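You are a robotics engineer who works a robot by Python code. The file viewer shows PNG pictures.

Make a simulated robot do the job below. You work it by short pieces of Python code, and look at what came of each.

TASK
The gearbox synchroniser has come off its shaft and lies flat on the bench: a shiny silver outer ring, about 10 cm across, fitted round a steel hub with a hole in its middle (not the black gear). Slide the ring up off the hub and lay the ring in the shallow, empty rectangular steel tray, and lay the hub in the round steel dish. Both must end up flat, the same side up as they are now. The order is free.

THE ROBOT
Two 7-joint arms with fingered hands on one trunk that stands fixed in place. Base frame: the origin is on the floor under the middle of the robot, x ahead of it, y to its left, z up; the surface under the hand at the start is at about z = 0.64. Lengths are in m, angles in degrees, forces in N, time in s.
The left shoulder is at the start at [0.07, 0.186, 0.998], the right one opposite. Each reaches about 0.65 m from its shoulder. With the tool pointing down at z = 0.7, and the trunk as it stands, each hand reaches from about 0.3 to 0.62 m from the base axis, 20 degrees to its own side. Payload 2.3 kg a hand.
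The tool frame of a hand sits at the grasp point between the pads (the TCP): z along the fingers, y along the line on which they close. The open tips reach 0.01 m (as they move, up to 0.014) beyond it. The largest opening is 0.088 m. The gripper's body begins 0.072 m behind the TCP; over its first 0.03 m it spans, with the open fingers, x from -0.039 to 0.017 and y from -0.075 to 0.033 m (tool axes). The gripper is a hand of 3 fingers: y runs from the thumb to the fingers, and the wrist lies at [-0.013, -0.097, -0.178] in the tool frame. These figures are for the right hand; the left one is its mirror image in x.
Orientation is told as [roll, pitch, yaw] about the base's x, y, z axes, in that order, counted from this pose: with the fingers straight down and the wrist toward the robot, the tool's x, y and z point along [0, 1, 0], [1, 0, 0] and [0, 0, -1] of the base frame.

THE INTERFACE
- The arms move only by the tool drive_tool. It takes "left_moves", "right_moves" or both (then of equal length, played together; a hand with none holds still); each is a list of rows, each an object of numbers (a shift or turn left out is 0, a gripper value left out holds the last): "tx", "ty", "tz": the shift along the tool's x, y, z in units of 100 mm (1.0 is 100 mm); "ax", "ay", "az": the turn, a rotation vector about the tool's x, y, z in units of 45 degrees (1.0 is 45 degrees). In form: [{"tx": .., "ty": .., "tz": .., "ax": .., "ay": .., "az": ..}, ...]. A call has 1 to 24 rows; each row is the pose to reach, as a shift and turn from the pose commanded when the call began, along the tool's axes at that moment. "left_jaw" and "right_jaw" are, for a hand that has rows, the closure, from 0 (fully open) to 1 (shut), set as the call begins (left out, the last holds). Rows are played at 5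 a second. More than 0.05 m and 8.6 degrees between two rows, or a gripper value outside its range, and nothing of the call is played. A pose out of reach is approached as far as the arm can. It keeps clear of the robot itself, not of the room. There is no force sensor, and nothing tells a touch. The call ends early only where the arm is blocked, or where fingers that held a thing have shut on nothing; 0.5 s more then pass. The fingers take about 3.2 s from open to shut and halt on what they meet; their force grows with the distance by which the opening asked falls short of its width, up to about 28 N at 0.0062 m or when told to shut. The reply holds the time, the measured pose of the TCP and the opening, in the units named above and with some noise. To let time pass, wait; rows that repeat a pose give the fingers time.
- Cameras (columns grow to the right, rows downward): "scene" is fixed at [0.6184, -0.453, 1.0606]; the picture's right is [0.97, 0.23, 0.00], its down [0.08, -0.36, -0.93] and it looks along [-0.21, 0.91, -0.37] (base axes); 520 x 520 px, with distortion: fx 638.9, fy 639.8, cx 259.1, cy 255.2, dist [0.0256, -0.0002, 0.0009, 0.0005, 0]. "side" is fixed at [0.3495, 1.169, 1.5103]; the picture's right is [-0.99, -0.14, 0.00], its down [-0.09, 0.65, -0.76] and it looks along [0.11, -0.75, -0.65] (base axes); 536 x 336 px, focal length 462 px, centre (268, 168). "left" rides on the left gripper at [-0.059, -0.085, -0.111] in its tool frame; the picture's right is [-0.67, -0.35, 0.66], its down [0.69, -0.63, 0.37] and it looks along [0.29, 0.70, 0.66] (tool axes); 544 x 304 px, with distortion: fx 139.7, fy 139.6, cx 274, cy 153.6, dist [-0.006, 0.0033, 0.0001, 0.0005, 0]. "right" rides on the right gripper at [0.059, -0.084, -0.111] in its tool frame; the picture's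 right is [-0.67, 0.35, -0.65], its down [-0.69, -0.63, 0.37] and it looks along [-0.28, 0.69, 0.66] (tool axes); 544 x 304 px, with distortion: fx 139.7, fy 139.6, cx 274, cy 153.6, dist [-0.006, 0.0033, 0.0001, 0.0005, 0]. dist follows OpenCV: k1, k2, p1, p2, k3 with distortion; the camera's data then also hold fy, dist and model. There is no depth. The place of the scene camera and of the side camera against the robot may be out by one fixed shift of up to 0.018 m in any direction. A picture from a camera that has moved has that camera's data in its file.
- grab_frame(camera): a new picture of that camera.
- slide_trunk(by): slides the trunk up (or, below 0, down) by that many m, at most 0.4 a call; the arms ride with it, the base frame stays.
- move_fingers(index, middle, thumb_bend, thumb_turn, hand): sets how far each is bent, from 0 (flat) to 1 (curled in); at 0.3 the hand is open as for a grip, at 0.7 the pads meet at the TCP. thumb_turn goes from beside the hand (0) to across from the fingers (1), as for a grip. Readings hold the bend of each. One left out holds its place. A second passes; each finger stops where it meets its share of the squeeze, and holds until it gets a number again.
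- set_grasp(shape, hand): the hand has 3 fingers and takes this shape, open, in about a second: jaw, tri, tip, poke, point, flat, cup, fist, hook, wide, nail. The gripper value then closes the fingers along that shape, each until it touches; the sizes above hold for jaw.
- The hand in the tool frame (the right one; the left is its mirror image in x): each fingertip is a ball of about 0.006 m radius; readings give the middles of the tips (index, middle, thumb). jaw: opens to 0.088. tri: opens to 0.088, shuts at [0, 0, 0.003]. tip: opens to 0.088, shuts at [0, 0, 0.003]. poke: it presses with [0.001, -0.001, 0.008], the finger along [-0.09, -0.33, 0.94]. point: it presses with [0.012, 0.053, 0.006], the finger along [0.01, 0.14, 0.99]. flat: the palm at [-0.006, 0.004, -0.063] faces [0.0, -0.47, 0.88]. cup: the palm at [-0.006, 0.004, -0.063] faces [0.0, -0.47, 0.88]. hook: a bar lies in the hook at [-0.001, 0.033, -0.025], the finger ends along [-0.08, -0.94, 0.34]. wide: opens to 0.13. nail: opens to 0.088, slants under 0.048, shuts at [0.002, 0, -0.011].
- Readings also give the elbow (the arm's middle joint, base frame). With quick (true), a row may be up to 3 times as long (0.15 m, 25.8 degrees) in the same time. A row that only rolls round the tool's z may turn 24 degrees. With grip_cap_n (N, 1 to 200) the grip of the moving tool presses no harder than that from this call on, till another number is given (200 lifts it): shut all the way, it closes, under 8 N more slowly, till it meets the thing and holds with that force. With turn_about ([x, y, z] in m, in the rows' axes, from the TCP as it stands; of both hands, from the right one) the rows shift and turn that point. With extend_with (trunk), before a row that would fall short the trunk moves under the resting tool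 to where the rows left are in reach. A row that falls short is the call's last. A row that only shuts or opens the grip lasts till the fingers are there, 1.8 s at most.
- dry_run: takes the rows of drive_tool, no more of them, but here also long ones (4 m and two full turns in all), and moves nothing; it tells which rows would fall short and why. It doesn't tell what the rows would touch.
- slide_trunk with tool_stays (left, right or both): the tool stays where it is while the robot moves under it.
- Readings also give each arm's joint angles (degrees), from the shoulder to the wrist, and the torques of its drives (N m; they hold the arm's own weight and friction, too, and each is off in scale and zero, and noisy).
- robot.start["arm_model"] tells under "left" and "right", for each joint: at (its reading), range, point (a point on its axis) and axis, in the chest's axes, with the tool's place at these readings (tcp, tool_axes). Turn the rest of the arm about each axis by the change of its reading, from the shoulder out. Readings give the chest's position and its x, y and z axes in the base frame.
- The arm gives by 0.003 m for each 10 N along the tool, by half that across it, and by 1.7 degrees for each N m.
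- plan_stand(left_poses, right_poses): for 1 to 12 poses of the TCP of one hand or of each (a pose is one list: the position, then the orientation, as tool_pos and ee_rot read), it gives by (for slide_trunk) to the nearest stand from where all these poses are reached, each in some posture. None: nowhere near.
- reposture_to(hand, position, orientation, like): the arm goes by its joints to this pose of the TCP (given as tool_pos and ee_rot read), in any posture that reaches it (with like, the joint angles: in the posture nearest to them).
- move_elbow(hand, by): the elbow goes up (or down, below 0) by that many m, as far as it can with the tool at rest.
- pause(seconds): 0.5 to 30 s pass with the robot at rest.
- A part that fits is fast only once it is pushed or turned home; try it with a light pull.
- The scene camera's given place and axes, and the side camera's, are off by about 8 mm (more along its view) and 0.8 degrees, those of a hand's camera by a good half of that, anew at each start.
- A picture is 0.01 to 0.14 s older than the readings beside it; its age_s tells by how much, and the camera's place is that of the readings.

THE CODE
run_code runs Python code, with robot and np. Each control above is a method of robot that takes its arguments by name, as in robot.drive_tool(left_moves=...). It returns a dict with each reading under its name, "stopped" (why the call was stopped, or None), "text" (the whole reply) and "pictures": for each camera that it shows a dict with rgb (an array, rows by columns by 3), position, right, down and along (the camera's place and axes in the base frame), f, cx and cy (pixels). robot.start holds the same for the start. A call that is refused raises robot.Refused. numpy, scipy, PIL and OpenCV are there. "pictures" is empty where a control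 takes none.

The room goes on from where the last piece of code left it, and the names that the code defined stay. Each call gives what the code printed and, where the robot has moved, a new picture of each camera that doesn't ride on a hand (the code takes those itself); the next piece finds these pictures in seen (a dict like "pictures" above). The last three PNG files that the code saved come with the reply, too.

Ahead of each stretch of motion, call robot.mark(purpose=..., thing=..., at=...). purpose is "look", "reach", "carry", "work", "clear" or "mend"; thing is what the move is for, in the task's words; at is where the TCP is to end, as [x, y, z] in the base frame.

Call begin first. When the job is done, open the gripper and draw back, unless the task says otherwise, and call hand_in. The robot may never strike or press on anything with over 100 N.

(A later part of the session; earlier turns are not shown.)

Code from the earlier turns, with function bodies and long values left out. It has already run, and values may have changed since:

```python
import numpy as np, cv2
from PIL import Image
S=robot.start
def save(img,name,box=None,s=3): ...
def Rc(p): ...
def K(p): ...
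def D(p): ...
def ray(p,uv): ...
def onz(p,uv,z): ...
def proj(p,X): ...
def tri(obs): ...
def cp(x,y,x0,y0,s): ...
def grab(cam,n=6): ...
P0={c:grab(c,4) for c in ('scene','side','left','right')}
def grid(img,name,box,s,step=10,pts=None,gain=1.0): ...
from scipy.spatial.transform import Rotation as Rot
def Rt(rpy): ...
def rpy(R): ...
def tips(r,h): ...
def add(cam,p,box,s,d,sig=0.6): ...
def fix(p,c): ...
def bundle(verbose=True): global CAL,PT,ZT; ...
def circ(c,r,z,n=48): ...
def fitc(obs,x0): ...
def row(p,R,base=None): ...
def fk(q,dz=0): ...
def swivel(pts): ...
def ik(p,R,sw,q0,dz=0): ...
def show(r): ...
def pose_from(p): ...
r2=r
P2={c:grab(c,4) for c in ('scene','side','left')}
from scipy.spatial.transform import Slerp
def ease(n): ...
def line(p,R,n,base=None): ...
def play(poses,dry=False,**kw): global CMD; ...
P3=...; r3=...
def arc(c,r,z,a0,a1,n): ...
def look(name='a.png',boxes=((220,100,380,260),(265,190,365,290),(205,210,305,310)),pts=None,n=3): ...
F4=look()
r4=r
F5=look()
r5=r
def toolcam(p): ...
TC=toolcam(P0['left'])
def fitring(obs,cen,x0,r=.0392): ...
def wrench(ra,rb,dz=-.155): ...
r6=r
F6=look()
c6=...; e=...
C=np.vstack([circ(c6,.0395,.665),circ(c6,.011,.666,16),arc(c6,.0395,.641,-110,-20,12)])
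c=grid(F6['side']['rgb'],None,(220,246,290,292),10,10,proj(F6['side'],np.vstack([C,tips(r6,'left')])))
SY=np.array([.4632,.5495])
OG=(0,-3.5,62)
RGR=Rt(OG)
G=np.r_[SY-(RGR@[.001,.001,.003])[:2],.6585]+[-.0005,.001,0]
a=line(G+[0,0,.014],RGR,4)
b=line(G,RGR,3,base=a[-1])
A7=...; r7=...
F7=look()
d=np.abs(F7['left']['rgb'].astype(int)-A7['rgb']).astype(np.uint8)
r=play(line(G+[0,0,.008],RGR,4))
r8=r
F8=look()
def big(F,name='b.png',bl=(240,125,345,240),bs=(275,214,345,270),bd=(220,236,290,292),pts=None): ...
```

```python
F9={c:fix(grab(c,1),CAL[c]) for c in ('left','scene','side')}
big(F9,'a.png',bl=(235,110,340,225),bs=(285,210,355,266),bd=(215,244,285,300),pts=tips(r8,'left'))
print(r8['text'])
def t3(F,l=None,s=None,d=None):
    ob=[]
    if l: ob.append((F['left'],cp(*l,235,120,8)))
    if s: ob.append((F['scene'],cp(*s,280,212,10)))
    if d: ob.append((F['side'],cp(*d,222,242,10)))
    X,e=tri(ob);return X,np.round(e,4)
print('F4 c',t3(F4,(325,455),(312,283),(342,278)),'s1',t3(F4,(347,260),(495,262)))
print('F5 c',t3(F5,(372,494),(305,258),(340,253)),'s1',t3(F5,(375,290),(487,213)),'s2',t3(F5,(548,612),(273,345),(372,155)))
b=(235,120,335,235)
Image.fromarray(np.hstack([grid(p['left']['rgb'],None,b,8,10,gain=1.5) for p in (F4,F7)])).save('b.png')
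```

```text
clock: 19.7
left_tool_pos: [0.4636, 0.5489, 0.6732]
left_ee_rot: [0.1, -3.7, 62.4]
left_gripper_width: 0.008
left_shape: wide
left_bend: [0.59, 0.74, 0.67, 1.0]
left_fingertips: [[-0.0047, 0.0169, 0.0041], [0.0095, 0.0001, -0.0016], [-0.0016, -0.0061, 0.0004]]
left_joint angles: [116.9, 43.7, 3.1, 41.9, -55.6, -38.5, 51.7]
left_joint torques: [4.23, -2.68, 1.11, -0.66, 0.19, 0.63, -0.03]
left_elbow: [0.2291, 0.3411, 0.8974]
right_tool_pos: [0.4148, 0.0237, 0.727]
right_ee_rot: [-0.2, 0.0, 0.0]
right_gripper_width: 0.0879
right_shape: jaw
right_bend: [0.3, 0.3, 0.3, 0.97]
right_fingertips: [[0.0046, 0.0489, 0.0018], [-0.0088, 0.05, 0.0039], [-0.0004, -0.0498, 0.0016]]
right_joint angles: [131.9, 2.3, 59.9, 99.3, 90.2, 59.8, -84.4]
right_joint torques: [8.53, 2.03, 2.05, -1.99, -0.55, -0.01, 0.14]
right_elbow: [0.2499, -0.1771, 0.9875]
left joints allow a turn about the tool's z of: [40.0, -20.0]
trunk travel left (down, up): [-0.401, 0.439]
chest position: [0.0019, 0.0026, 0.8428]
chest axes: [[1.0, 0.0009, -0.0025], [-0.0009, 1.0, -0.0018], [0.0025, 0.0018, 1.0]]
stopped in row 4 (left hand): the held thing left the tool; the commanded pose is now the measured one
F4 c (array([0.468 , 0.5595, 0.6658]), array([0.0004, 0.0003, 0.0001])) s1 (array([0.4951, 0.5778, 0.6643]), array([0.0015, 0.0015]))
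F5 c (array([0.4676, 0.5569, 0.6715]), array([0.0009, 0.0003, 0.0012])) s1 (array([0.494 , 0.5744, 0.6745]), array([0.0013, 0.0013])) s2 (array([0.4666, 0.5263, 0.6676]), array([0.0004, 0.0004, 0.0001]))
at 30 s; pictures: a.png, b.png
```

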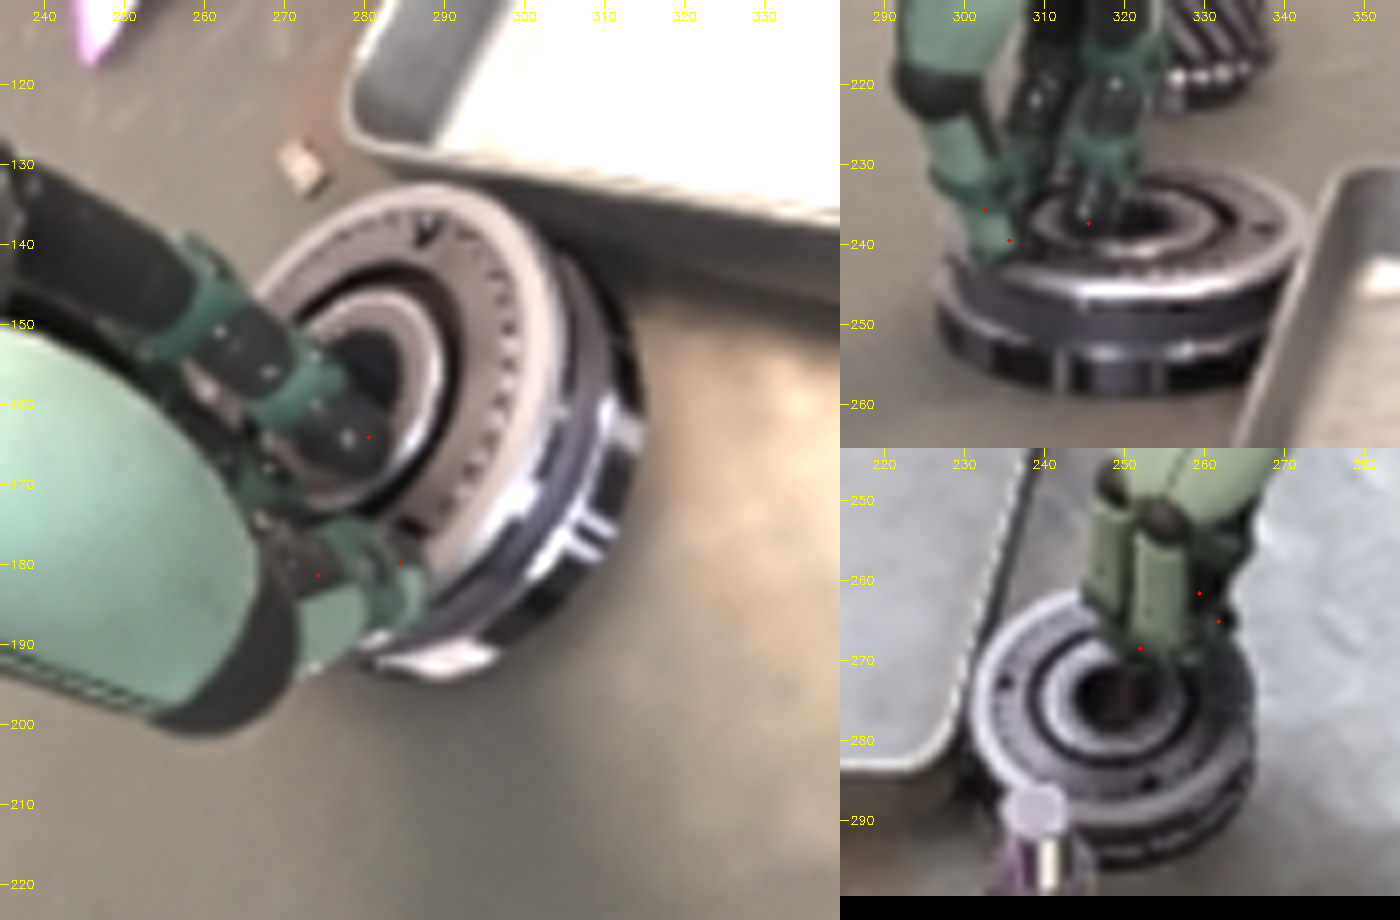

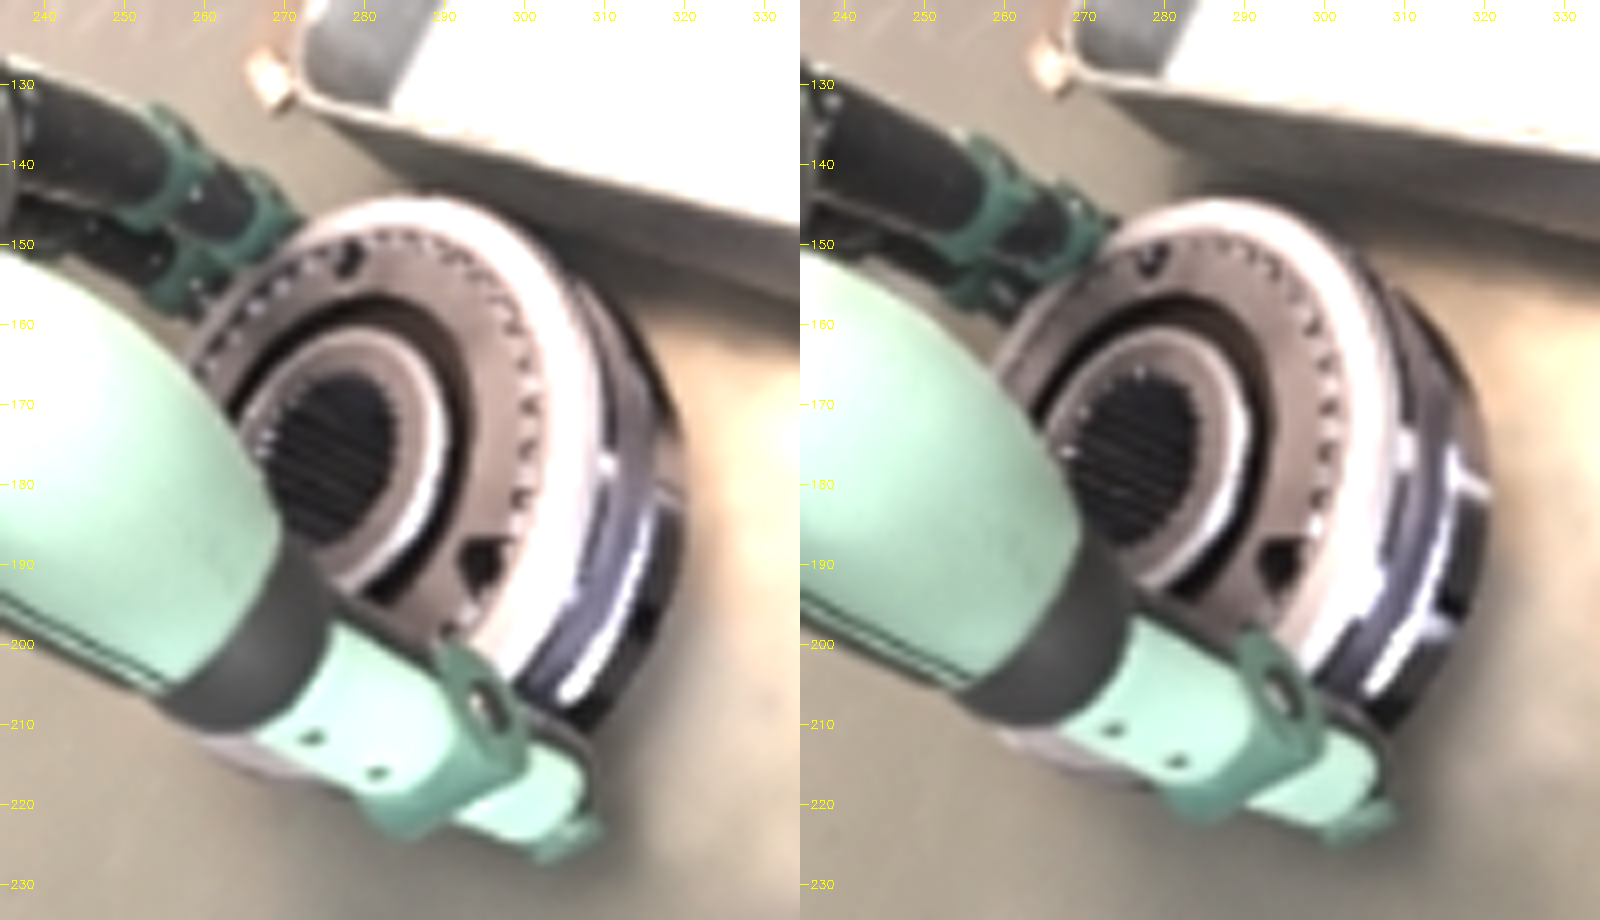

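```python
def onx(uv,x):
    d=ray(TC,uv);return TC['position']+d*(x-TC['position'][0])/d[0]
for nm,uv,tip in [('open',cp(472,755,230,115,7),r2),('w97',cp(257,291,255,170,6),r3),('b.26',cp(458,690,240,130,8),r6),('jaw',cp(247,230,255,170,6),S),('F4',cp(487,707,235,120,8),r4),('F5',cp(482,692,235,120,8),r5),('F7',cp(484,694,235,120,8),r7)]:
    t=np.array(tip['left_fingertips'][2]);ip=onx(uv,-.009);d=t-ip
    print(nm,ip[1:],t[1:],'len',round(np.hypot(*d[1:]),4),'inward',round(np.degrees(np.arctan2(d[1],d[2])),1))
ims=[grid(p['rgb'],None,(232,112,292,172),8,10,gain=1.7) for p in (P2['left'],P3['left'],P0['left'],F6['left'],F4['left'],F7['left'])]
Image.fromarray(np.vstack([np.hstack(ims[:3]),np.hstack(ims[3:])])).save('a.png')
a=grid(F8['left']['rgb'],None,(245,145,305,205),12,10,gain=1.7);b=grid(F8['scene']['rgb'],None,(280,190,340,250),12,10,gain=1.7)
Image.fromarray(np.hstack([a,b])).save('b.png')
grid(F8['scene']['rgb'],'c.png',(70,250,240,420),6,20,proj(F8['scene'],tips(r8,'right')),gain=1.3)
```

```text
open [-0.0567 -0.0244] [-0.0703 -0.0134] len 0.0175 inward -51.0
w97 [-0.0534 -0.0211] [-0.0555 -0.0004] len 0.0208 inward -5.9
b.26 [-0.0516 -0.0204] [-0.0545  0.0002] len 0.0208 inward -8.0
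jaw [-0.0447 -0.0162] [-0.0494  0.0007] len 0.0175 inward -15.5
F4 [-0.0448 -0.0167] [-0.046   0.0032] len 0.0199 inward -3.5
F5 [-0.0431 -0.0162] [-0.0434  0.0032] len 0.0194 inward -0.9
F7 [-0.0433 -0.016 ] [-0.0433  0.0029] len 0.0189 inward -0.0
at 30 s; pictures: a.png, b.png, c.png
```

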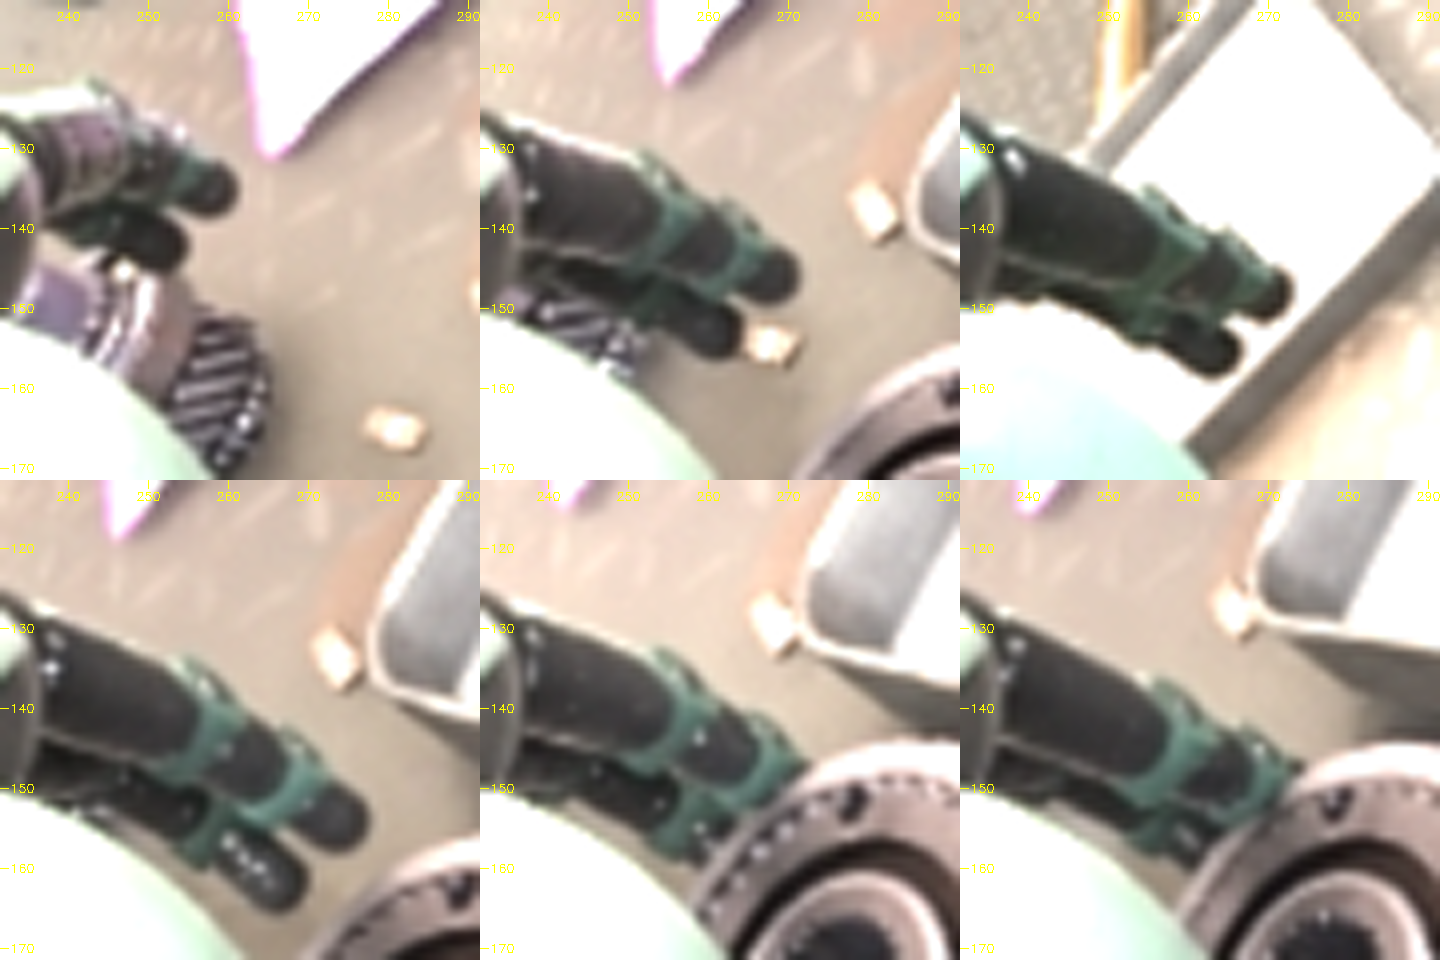

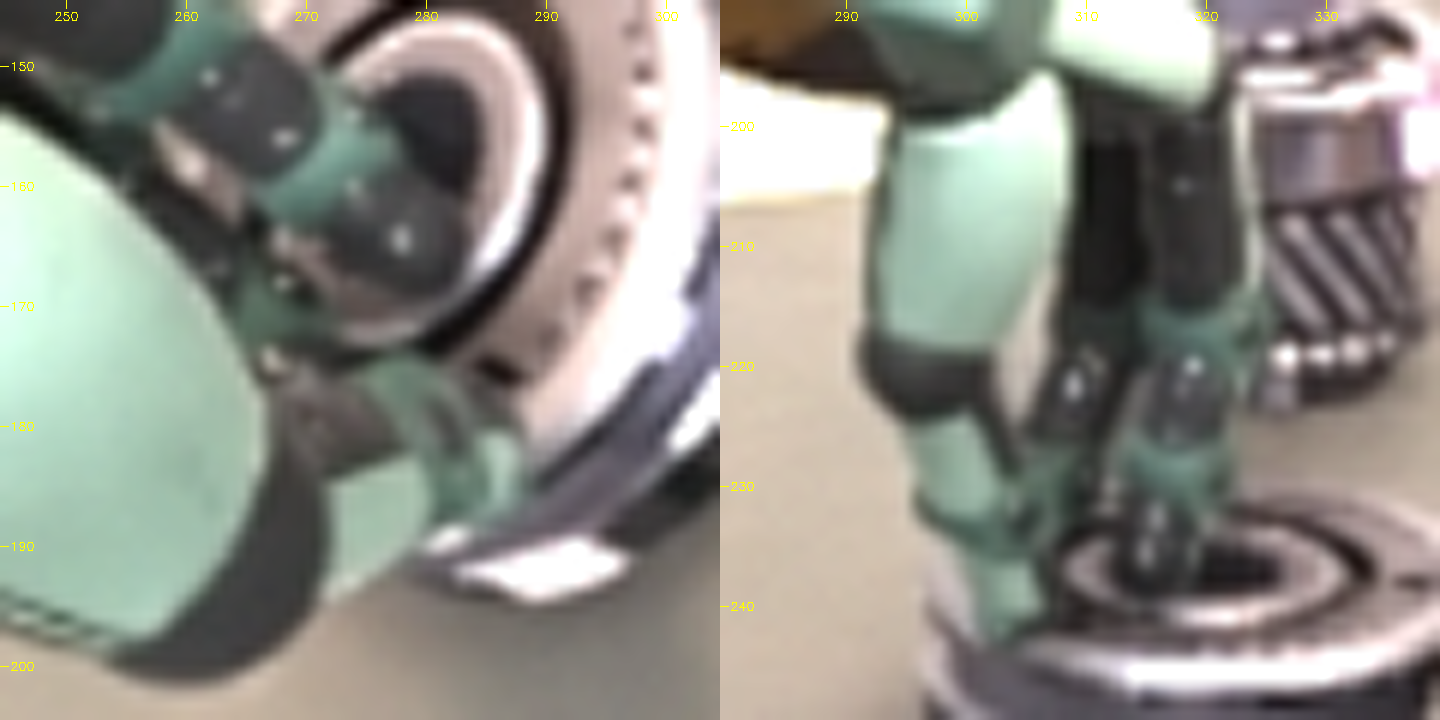

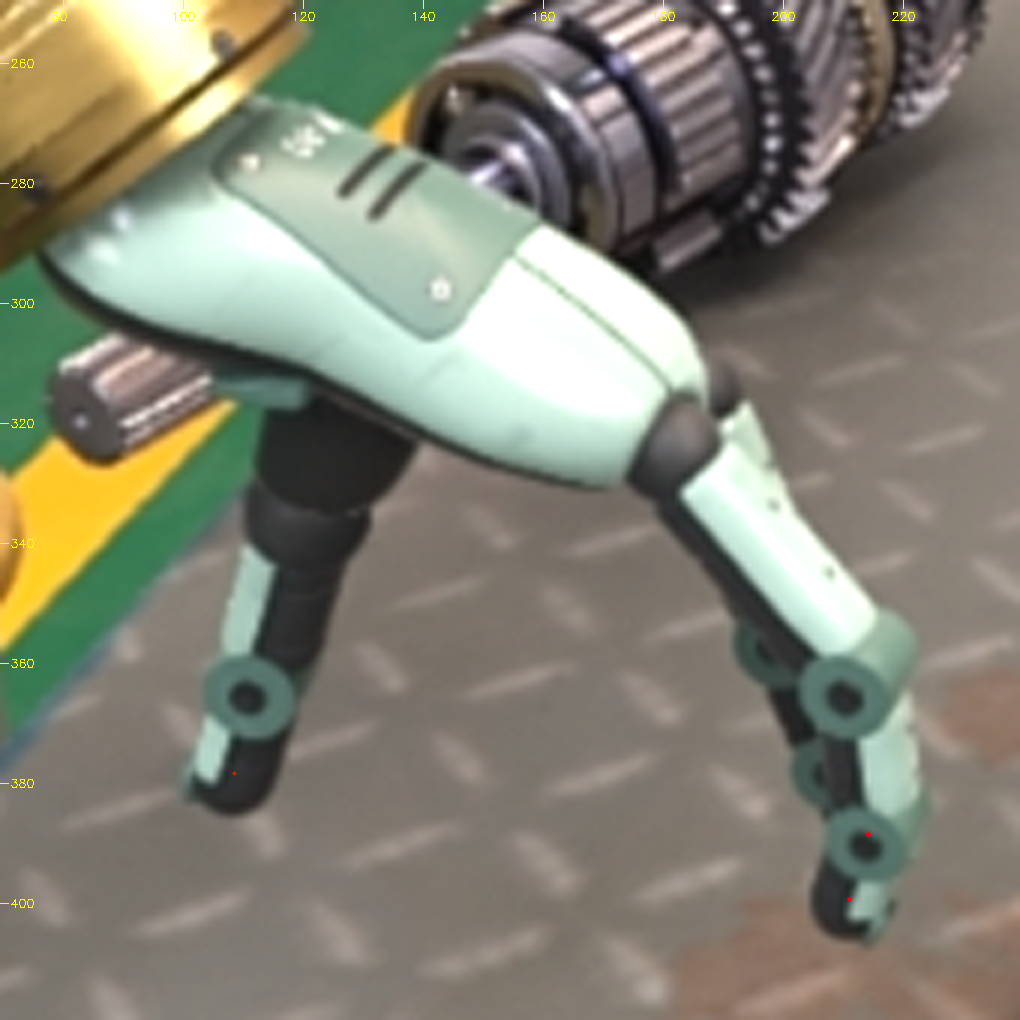

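```python
ip=onx((280.8,178.3),-.0105);d=np.array(r8['left_fingertips'][2])-ip;print('thumb shut',ip,np.hypot(*d[1:]),np.degrees(np.arctan2(d[1],d[2])))
c9,e=tri([(F9['left'],cp(358,378,235,110,8)),(F9['scene'],cp(280,217,285,210,8)),(F9['side'],cp(278,247,215,244,8))]);print(c9,e)
sd=F9['side'];sc=F9['scene']
C=np.vstack([circ(c9,.0395,.665),circ(c9,.011,.666,16),circ([.43,.32],.0395,.665),circ([.572,.352],.0395,.665)])
grid(F8['side']['rgb'],'a.png',(120,110,380,310),5,20,proj(sd,C))
grid(F8['scene']['rgb'],'b.png',(130,200,510,400),3,20,proj(sc,C))
q=np.array(r8['left_joint angles']);print('swivel',swivel(fk(q,-.155)[2]))
for yaw1 in (20,35,50):
    qq=q.copy()
    for s in np.linspace(0,1,6):
        o=(0,-4+8*s,62+(yaw1-62)*s);R=Rt(o);p=np.r_[c9[:2]+(np.array([.43,.32])-c9[:2])*s,.66]-R@[0,.02,0]
        qq,c=ik(p,R,15,qq,-.155);print(yaw1,s.round(1),qq.round(0),round(c,1))
```

```text
thumb shut [-0.0105 -0.0163 -0.0193] 0.02221816373000751 27.403045490766637
[0.4814 0.5749 0.6664] [np.float64(0.0024133645197184704), np.float64(0.0009412001855192578), np.float64(0.0017073170089870282)]
swivel 21.175452396223523
20 0.0 [101.  42.   7.  22. -40. -42.  39.] 0.0
20 0.2 [126.  40.  -8.  62. -56. -26.  56.] 0.0
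20 0.4 [137.  36. -13.  81. -68. -19.  65.] 0.0
20 0.6 [143.  32. -15.  95. -81. -15.  75.] 0.0
20 0.8 [147.  29. -14. 105. -94. -12.  86.] 0.0
20 1.0 [ 150.   25.  -11.  114. -105.  -11.   94.] 0.0
35 0.0 [101.  42.   7.  22. -40. -42.  39.] 0.0
35 0.2 [126.  39.  -7.  61. -58. -28.  60.] 0.0
35 0.4 [135.  35. -11.  80. -72. -24.  75.] 0.0
35 0.6 [141.  31. -12.  94. -84. -22.  87.] 0.0
35 0.8 [145.  26. -10. 105. -93. -22.  98.] 0.0
35 1.0 [148.  22.  -6. 113. -98. -22. 105.] 0.0
50 0.0 [101.  42.   7.  22. -40. -42.  39.] 0.0
50 0.2 [124.  38.  -6.  60. -60. -31.  64.] 0.0
50 0.4 [134.  34.  -9.  79. -73. -29.  81.] 0.0
50 0.6 [139.  29.  -9.  92. -81. -29.  94.] 0.0
50 0.8 [142.  24.  -6. 102. -86. -31. 104.] 0.0
50 1.0 [145.  19.  -1. 110. -87. -33. 112.] 0.0
at 30 s; pictures: a.png, b.png
```

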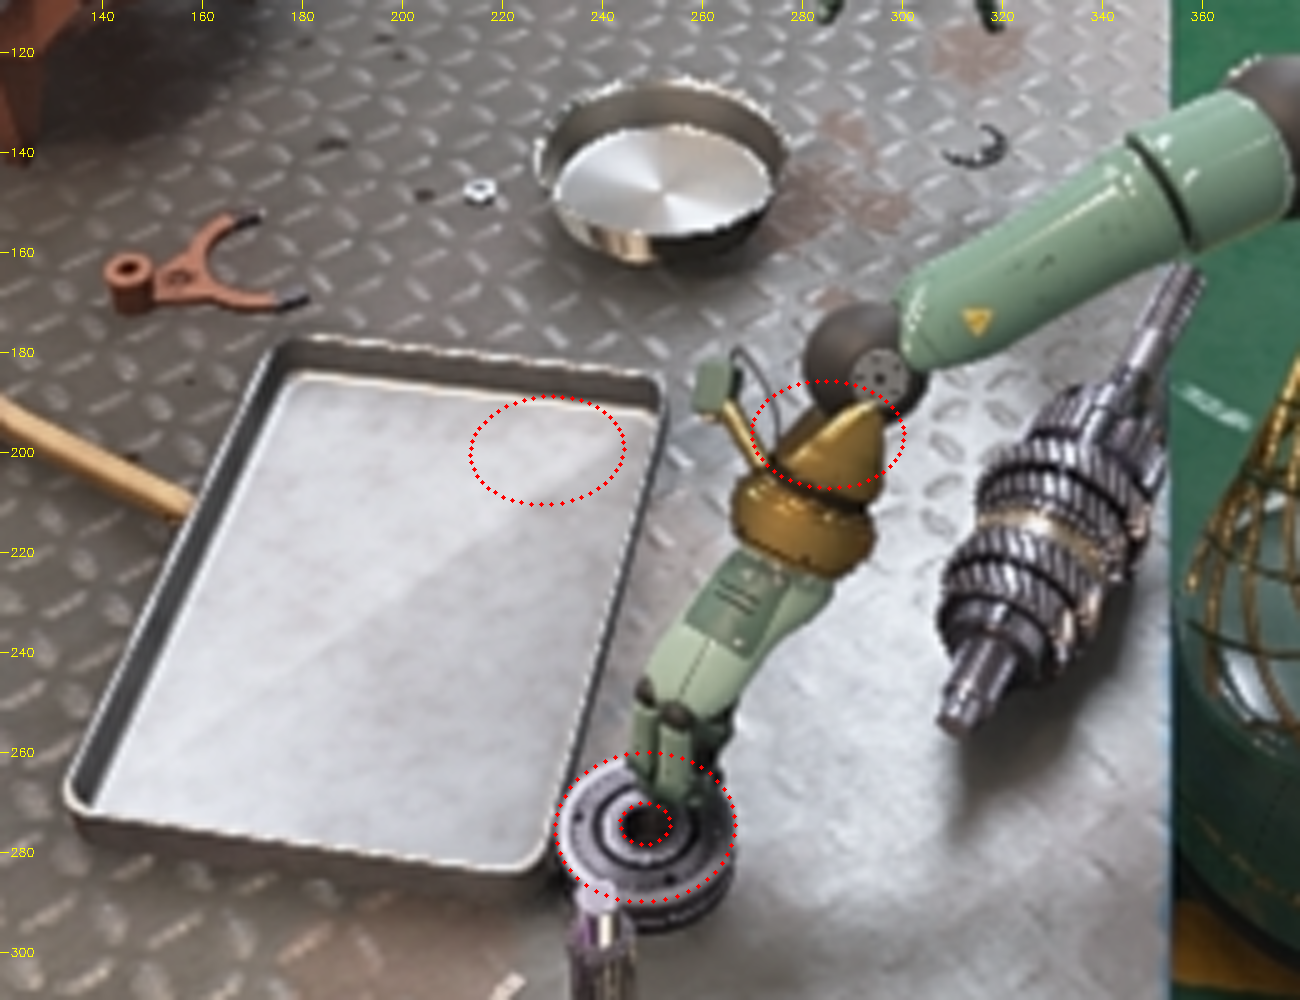

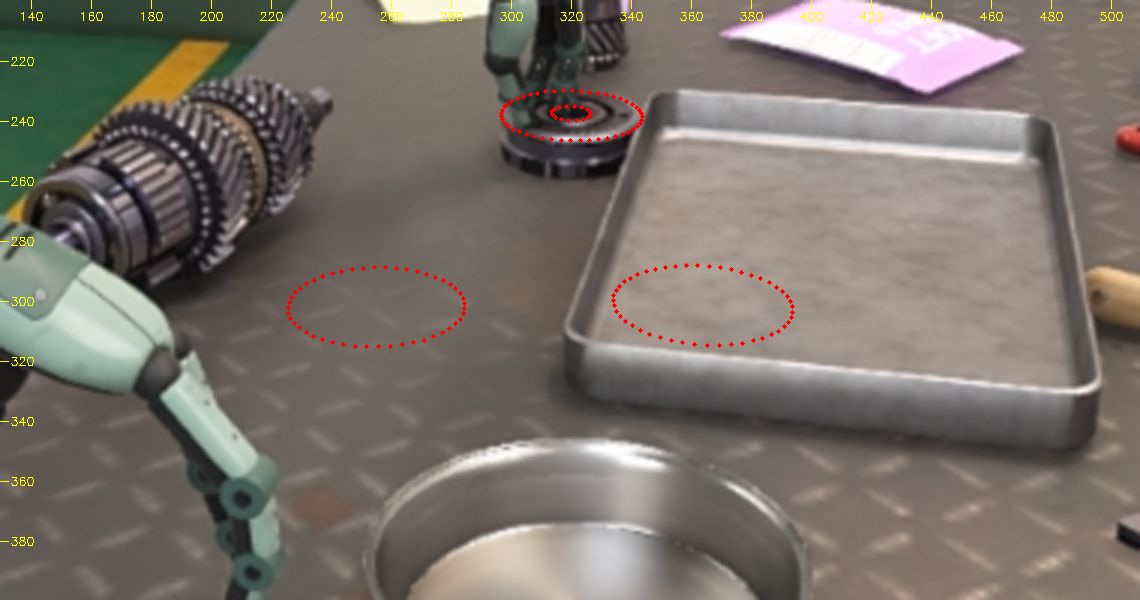

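```python
SY=np.array([.4815,.576])
CMD=[np.array([.4636,.5489,.6722]),Rt([.1,-3.6,62.3])]
RD=Rt([0,-2,58]);IT=np.array([-.005,.045,.003])
robot.mark(purpose='mend',thing='synchroniser, drawn by its hole away from the tray into easy reach',at=[.395,.30,.66])
p=np.r_[SY,.681]-RD@(IT+[0,.002,0]);print(p)
a=line(CMD[0]+[0,0,.010],CMD[1],2);b=line(p,RD,5,base=a[-1])
if play(a+b+[(p-[0,0,.027],RD)],dry=True):
    r=play(a+b,left_jaw=.39)
    r=robot.move_fingers(middle=.08,hand='left');show(r);r10=r
F10={c:fix(grab(c,2),CAL[c]) for c in ('left','scene','side')}
big(F10,'a.png',bl=(230,105,335,220),bs=(280,205,350,261),bd=(215,244,285,300),pts=np.vstack([tips(r,'left'),circ(SY,.011,.666,16),circ(SY,.0395,.665)]))
```

```text
[0.4523 0.5387 0.6824]
every row is in reach
left fingertips at the last pose, as now bent (base frame): [[0.465, 0.549, 0.652], [0.444, 0.541, 0.657], [0.448, 0.531, 0.654]]
stopped None
  clock 33.4
  left_tool_pos [0.4536, 0.5381, 0.682]
  left_ee_rot [-0.5, -2.0, 57.8]
  left_gripper_width 0.0779
  left_bend [0.34, 0.34, 0.35, 0.98]
  left_fingertips [[-0.0052, 0.0448, 0.0021], [0.0098, 0.0459, 0.0031], [0.0, -0.0458, 0.0015]]
  left_joint angles [128.5, 45.7, -1.8, 54.4, -59.2, -35.4, 51.0]
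  left_joint torques [4.61, -2.98, 1.12, -2.37, -0.07, 0.21, -0.03]
  left_elbow [0.2086, 0.3508, 0.9243]
  chest position [0.004, 0.0032, 0.8427]
  right_tool_pos [0.4152, 0.0215, 0.7262]
[[0.4819 0.5733 0.6815]
 [0.4698 0.5822 0.6804]
 [0.4292 0.4994 0.6789]]
cmd [0.4523 0.5387 0.6824] [-0. -2. 58.]
stopped None
  clock 35.2
  left_tool_pos [0.4509, 0.5375, 0.6823]
  left_ee_rot [-0.5, -2.0, 57.9]
  left_gripper_width 0.0767
  left_bend [0.34, 0.08, 0.33, 0.98]
  left_fingertips [[-0.0052, 0.0448, 0.0021], [0.0098, 0.0802, -0.0085], [0.0, -0.0458, 0.0015]]
  left_joint angles [129.9, 45.6, -3.1, 56.3, -59.8, -34.8, 52.1]
  left_joint torques [5.14, -3.76, 0.89, -2.19, -0.17, 0.31, 0.0]
  left_elbow [0.207, 0.3505, 0.9255]
  chest position [0.0039, 0.0032, 0.8427]
  right_tool_pos [0.4147, 0.0217, 0.7261]
[[0.4792 0.5727 0.6818]
 [0.485  0.6104 0.6935]
 [0.4266 0.4988 0.6792]]
at 35 s; pictures: scene, side, a.png
```

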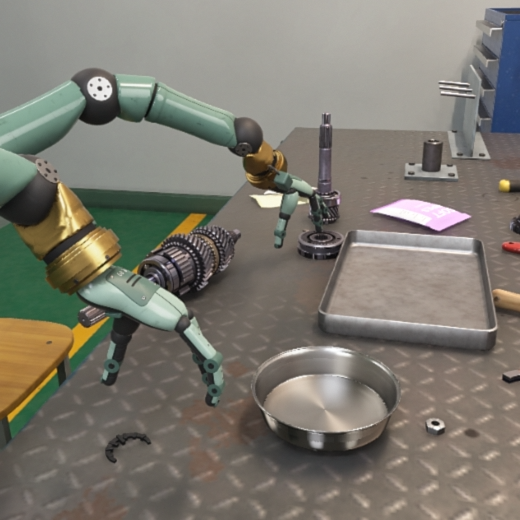

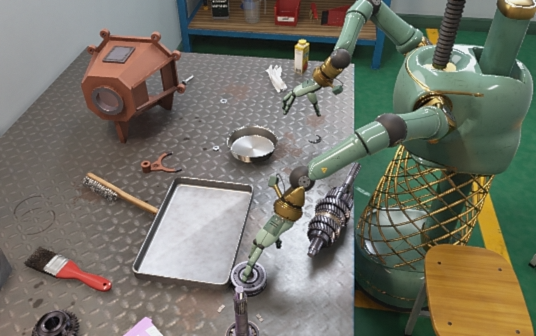

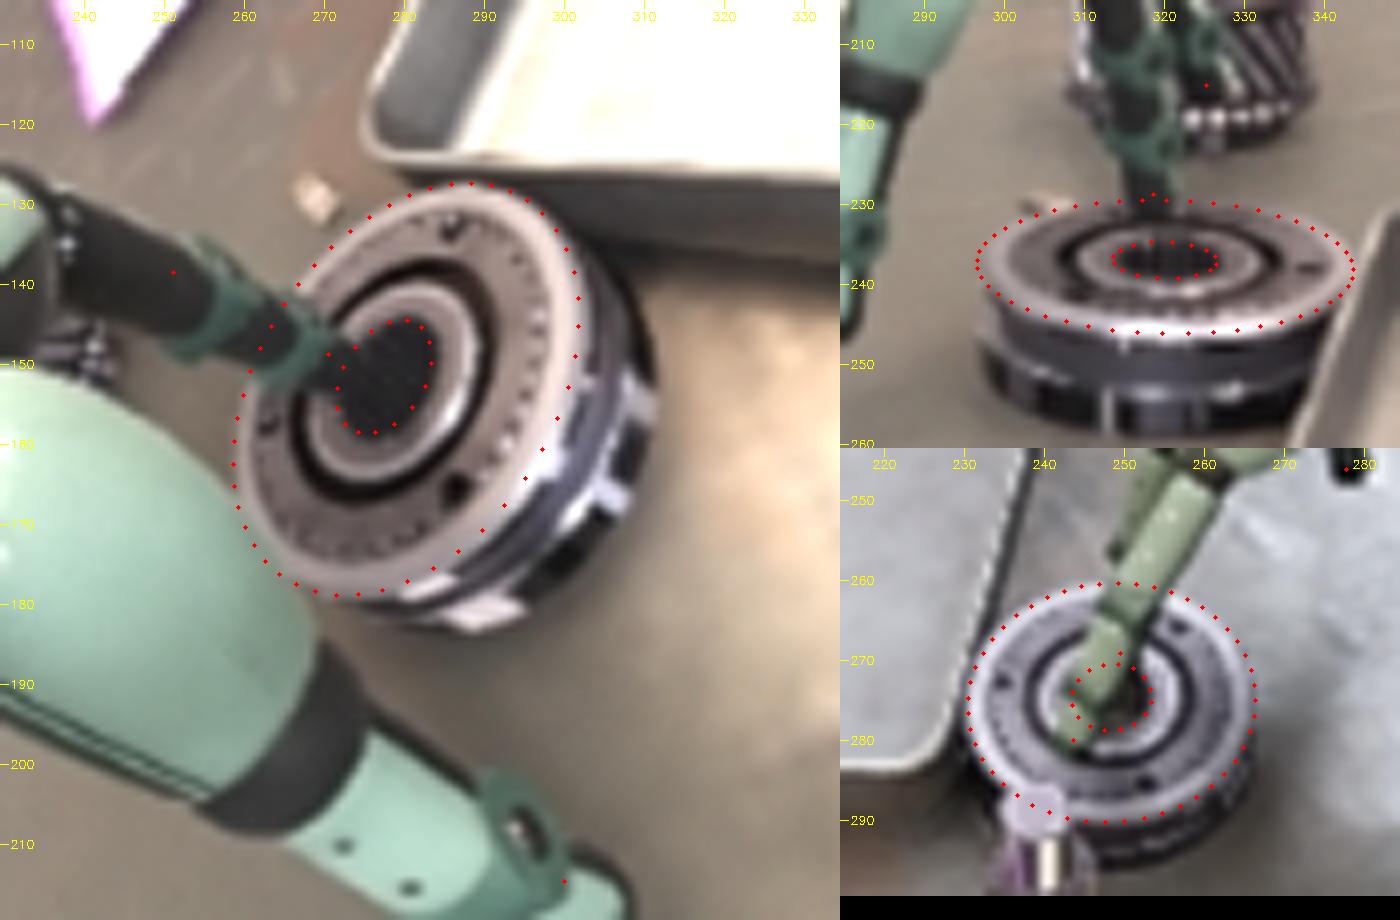

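```python
CMD=[np.array([.4515,.5377,.6822]),Rt([-.5,-2,57.9])]
TL=np.array(r10['left_fingertips']);IT=TL[0]
RD=Rt([3,-5,58]);RE=Rt([3,-4,30])
tip0=np.r_[SY-.002*np.array([.53,.85]),.6585]
SY2=np.array([.43,.32]);u=(SY2-SY)/np.linalg.norm(SY2-SY)
tip1=np.r_[SY2+.005*u,.6585]
a=line(tip0-RD@IT,RD,4)
sl=Slerp([0,1],Rot.from_matrix([RD,RE]))
t=np.arange(1,15)/14;b=[]
for s in 3*t**2-2*t**3:
    R=sl(min(s,1)).as_matrix();b.append((tip0+(tip1-tip0)*s-R@IT,R))
print(a[-1][0]+TL@RD.T,b[-1][0]+TL@RE.T)
if play(a+b,dry=True):
    r=play(a)
    if r['stopped'] is None and tips(r,'left')[0,2]<.6605:
        r=play(b)
r11=r
F11={c:fix(grab(c,2),CAL[c]) for c in ('left','scene','side')}
big(F11,'a.png',bl=(230,105,335,220),bs=(215,272,295,335),bd=(245,165,325,225),pts=np.vstack([tips(r,'left'),circ(SY2,.011,.666,16),circ(SY2,.0395,.665)]))
```

```text
[[0.4804 0.5743 0.6585]
 [0.4864 0.611  0.6729]
 [0.4282 0.5004 0.6515]] [[0.429  0.3151 0.6585]
 [0.4517 0.3449 0.6723]
 [0.3481 0.2743 0.653 ]]
every row is in reach
left fingertips at the last pose, as now bent (base frame): [[0.429, 0.314, 0.657], [0.451, 0.343, 0.671], [0.347, 0.273, 0.652]]
stopped None
  clock 36.4
  left_tool_pos [0.4528, 0.5373, 0.6564]
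  left_ee_rot [3.0, -4.9, 57.7]
  left_gripper_width 0.0767
  left_bend [0.34, 0.08, 0.33, 0.98]
  left_fingertips [[-0.0052, 0.0448, 0.0021], [0.0098, 0.0802, -0.0085], [0.0, -0.0458, 0.0015]]
  left_joint angles [124.3, 41.1, -8.1, 58.4, -62.9, -28.5, 61.5]
  left_joint torques [5.38, -3.23, 0.24, -1.94, -0.16, 0.26, 0.06]
  left_elbow [0.2247, 0.3389, 0.9195]
  chest position [0.0042, 0.0032, 0.8427]
  right_tool_pos [0.4148, 0.0218, 0.726]
[[0.4811 0.5725 0.6579]
 [0.4872 0.6092 0.6722]
 [0.4284 0.4989 0.651 ]]
cmd [0.4524 0.539  0.657 ] [ 3. -5. 58.]
stopped None
  clock 40.6
  left_tool_pos [0.385, 0.2958, 0.6577]
  left_ee_rot [3.4, -4.1, 30.0]
  left_gripper_width 0.0791
  left_bend [0.32, 0.08, 0.33, 0.99]
  left_fingertips [[-0.0034, 0.0477, 0.0029], [0.0098, 0.0802, -0.0085], [0.0, -0.0458, 0.0015]]
  left_joint angles [144.8, -7.1, -20.6, 131.4, 0.2, 21.6, 21.5]
  left_joint torques [4.26, 0.03, 0.13, -0.58, -0.22, 0.18, -0.05]
  left_elbow [0.2186, 0.1665, 1.0123]
  chest position [0.004, 0.0012, 0.8433]
  right_tool_pos [0.4148, 0.0218, 0.726]
[[0.428  0.3169 0.658 ]
 [0.4491 0.3435 0.6725]
 [0.3455 0.2731 0.6529]]
cmd [0.3876 0.2971 0.6577] [ 3. -4. 30.]
at 41 s; pictures: scene, side, a.png
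```

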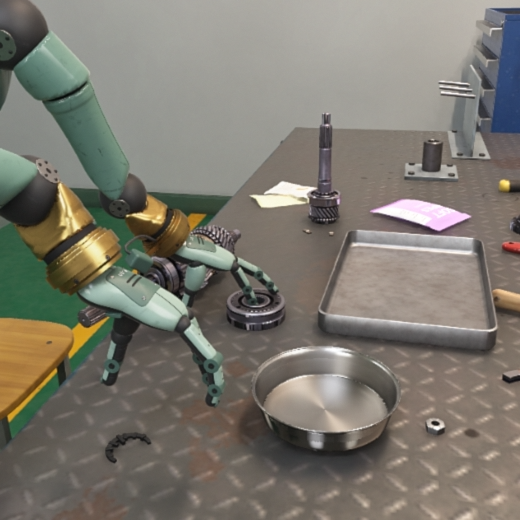

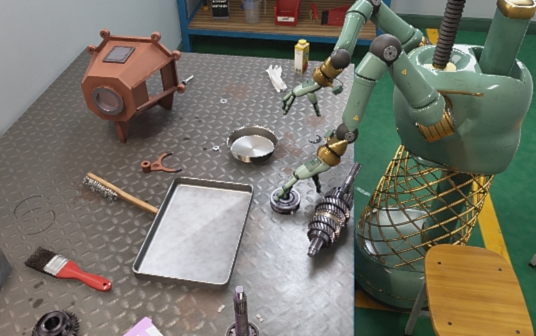

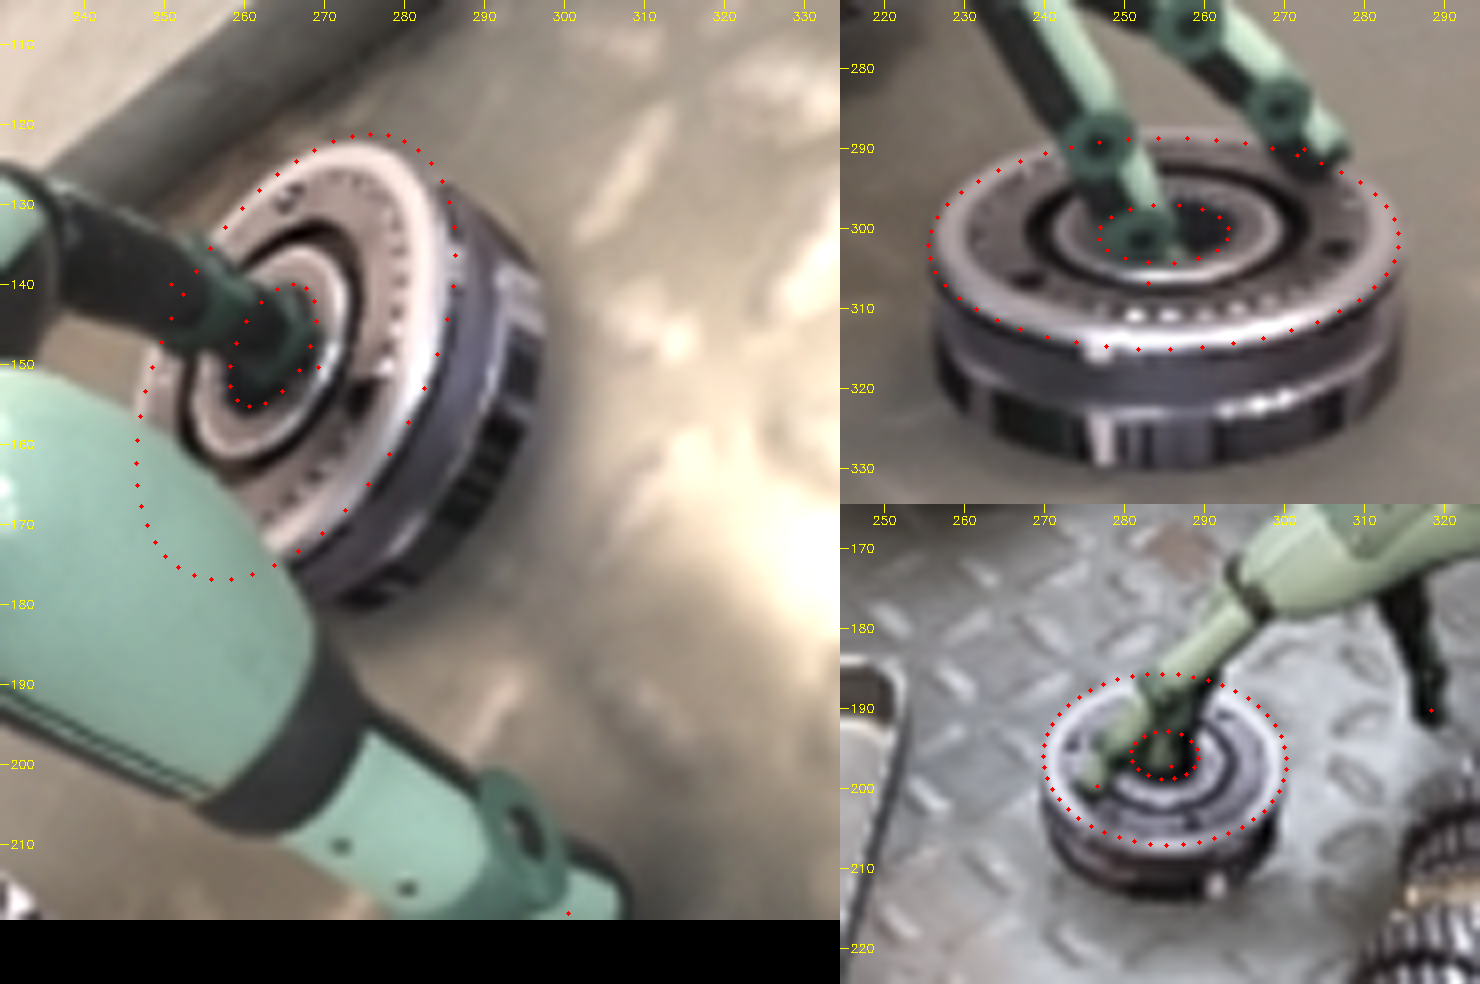

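```python
SY=np.array([.4302,.3215]);RGR=Rt([0,-1.5,30]);CT=np.array([.005,.0072,.004])
G=np.r_[SY-(RGR@CT)[:2],.6595];print(G)
def sync(r,w=1.0):
    # take the measured place as the base of later rows (the rows are relative)
    CMD[0]=CMD[0]+w*(np.array(r['left_tool_pos'])-CMD[0])
sync(r11,.8)
robot.mark(purpose='reach',thing='silver outer ring, by its groove',at=[float(a) for a in G])
a=line(CMD[0]+[.001,.002,.018],CMD[1],2);b=line(G+[0,0,.021],RGR,4,base=a[-1])
if play(a+b+[(G,RGR)],dry=True):
    r=play(a+b,grip_cap_n=10)
    r=robot.move_fingers(index=.12,middle=.23,hand='left');show(r);r12=r
def snap(n=2): return {c:fix(grab(c,n),CAL[c]) for c in ('left','scene','side')}
F12=snap()
BX=dict(bl=(235,120,340,240),bs=(208,270,298,335),bd=(240,165,330,220))
big(F12,'a.png',**BX,pts=np.vstack([tips(r,'left'),circ(SY,.011,.666,16),circ(SY,.0395,.665)]))
```

```text
[0.4264 0.3135 0.6595]
every row is in reach
left fingertips at the last pose, as now bent (base frame): [[0.472, 0.334, 0.657], [0.493, 0.361, 0.669], [0.388, 0.29, 0.655]]
stopped None
  clock 42.9
  left_tool_pos [0.4274, 0.315, 0.6783]
  left_ee_rot [0.3, -1.2, 30.1]
  left_gripper_width 0.0775
  left_bend [0.34, 0.08, 0.33, 0.99]
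  left_fingertips [[-0.0048, 0.0459, 0.0029], [0.0098, 0.0802, -0.0085], [0.0, -0.0458, 0.0015]]
  left_joint angles [146.4, 2.4, -20.9, 115.2, -4.4, 5.4, 19.0]
  left_joint torques [4.33, -1.41, -0.2, -1.69, 0.11, 0.47, 0.06]
  left_elbow [0.2147, 0.2063, 1.0206]
  chest position [0.0041, 0.0011, 0.8433]
  right_tool_pos [0.4147, 0.0217, 0.726]
[[0.4696 0.3339 0.6763]
 [0.4917 0.3636 0.6885]
 [0.3878 0.2921 0.6758]]
cmd [0.4264 0.3135 0.6805] [ 0.  -1.5 30. ]
stopped None
  clock 44.2
  left_tool_pos [0.4276, 0.3145, 0.678]
  left_ee_rot [0.3, -1.2, 30.1]
  left_gripper_width 0.0885
  left_bend [0.23, 0.21, 0.33, 0.98]
  left_fingertips [[-0.0071, 0.0574, -0.0015], [0.0084, 0.0625, 0.0017], [0.0, -0.0458, 0.0015]]
  left_joint angles [146.3, 2.3, -20.8, 115.2, -4.4, 5.5, 19.1]
  left_joint torques [4.77, -1.07, -0.49, -1.54, 0.04, 0.39, 0.02]
  left_elbow [0.2132, 0.2024, 1.0217]
  chest position [0.0041, 0.001, 0.8433]
  right_tool_pos [0.4147, 0.0216, 0.726]
[[0.4808 0.3371 0.6807]
 [0.4775 0.3531 0.6777]
 [0.388  0.2916 0.6755]]
at 44 s; pictures: scene, side, a.png
```

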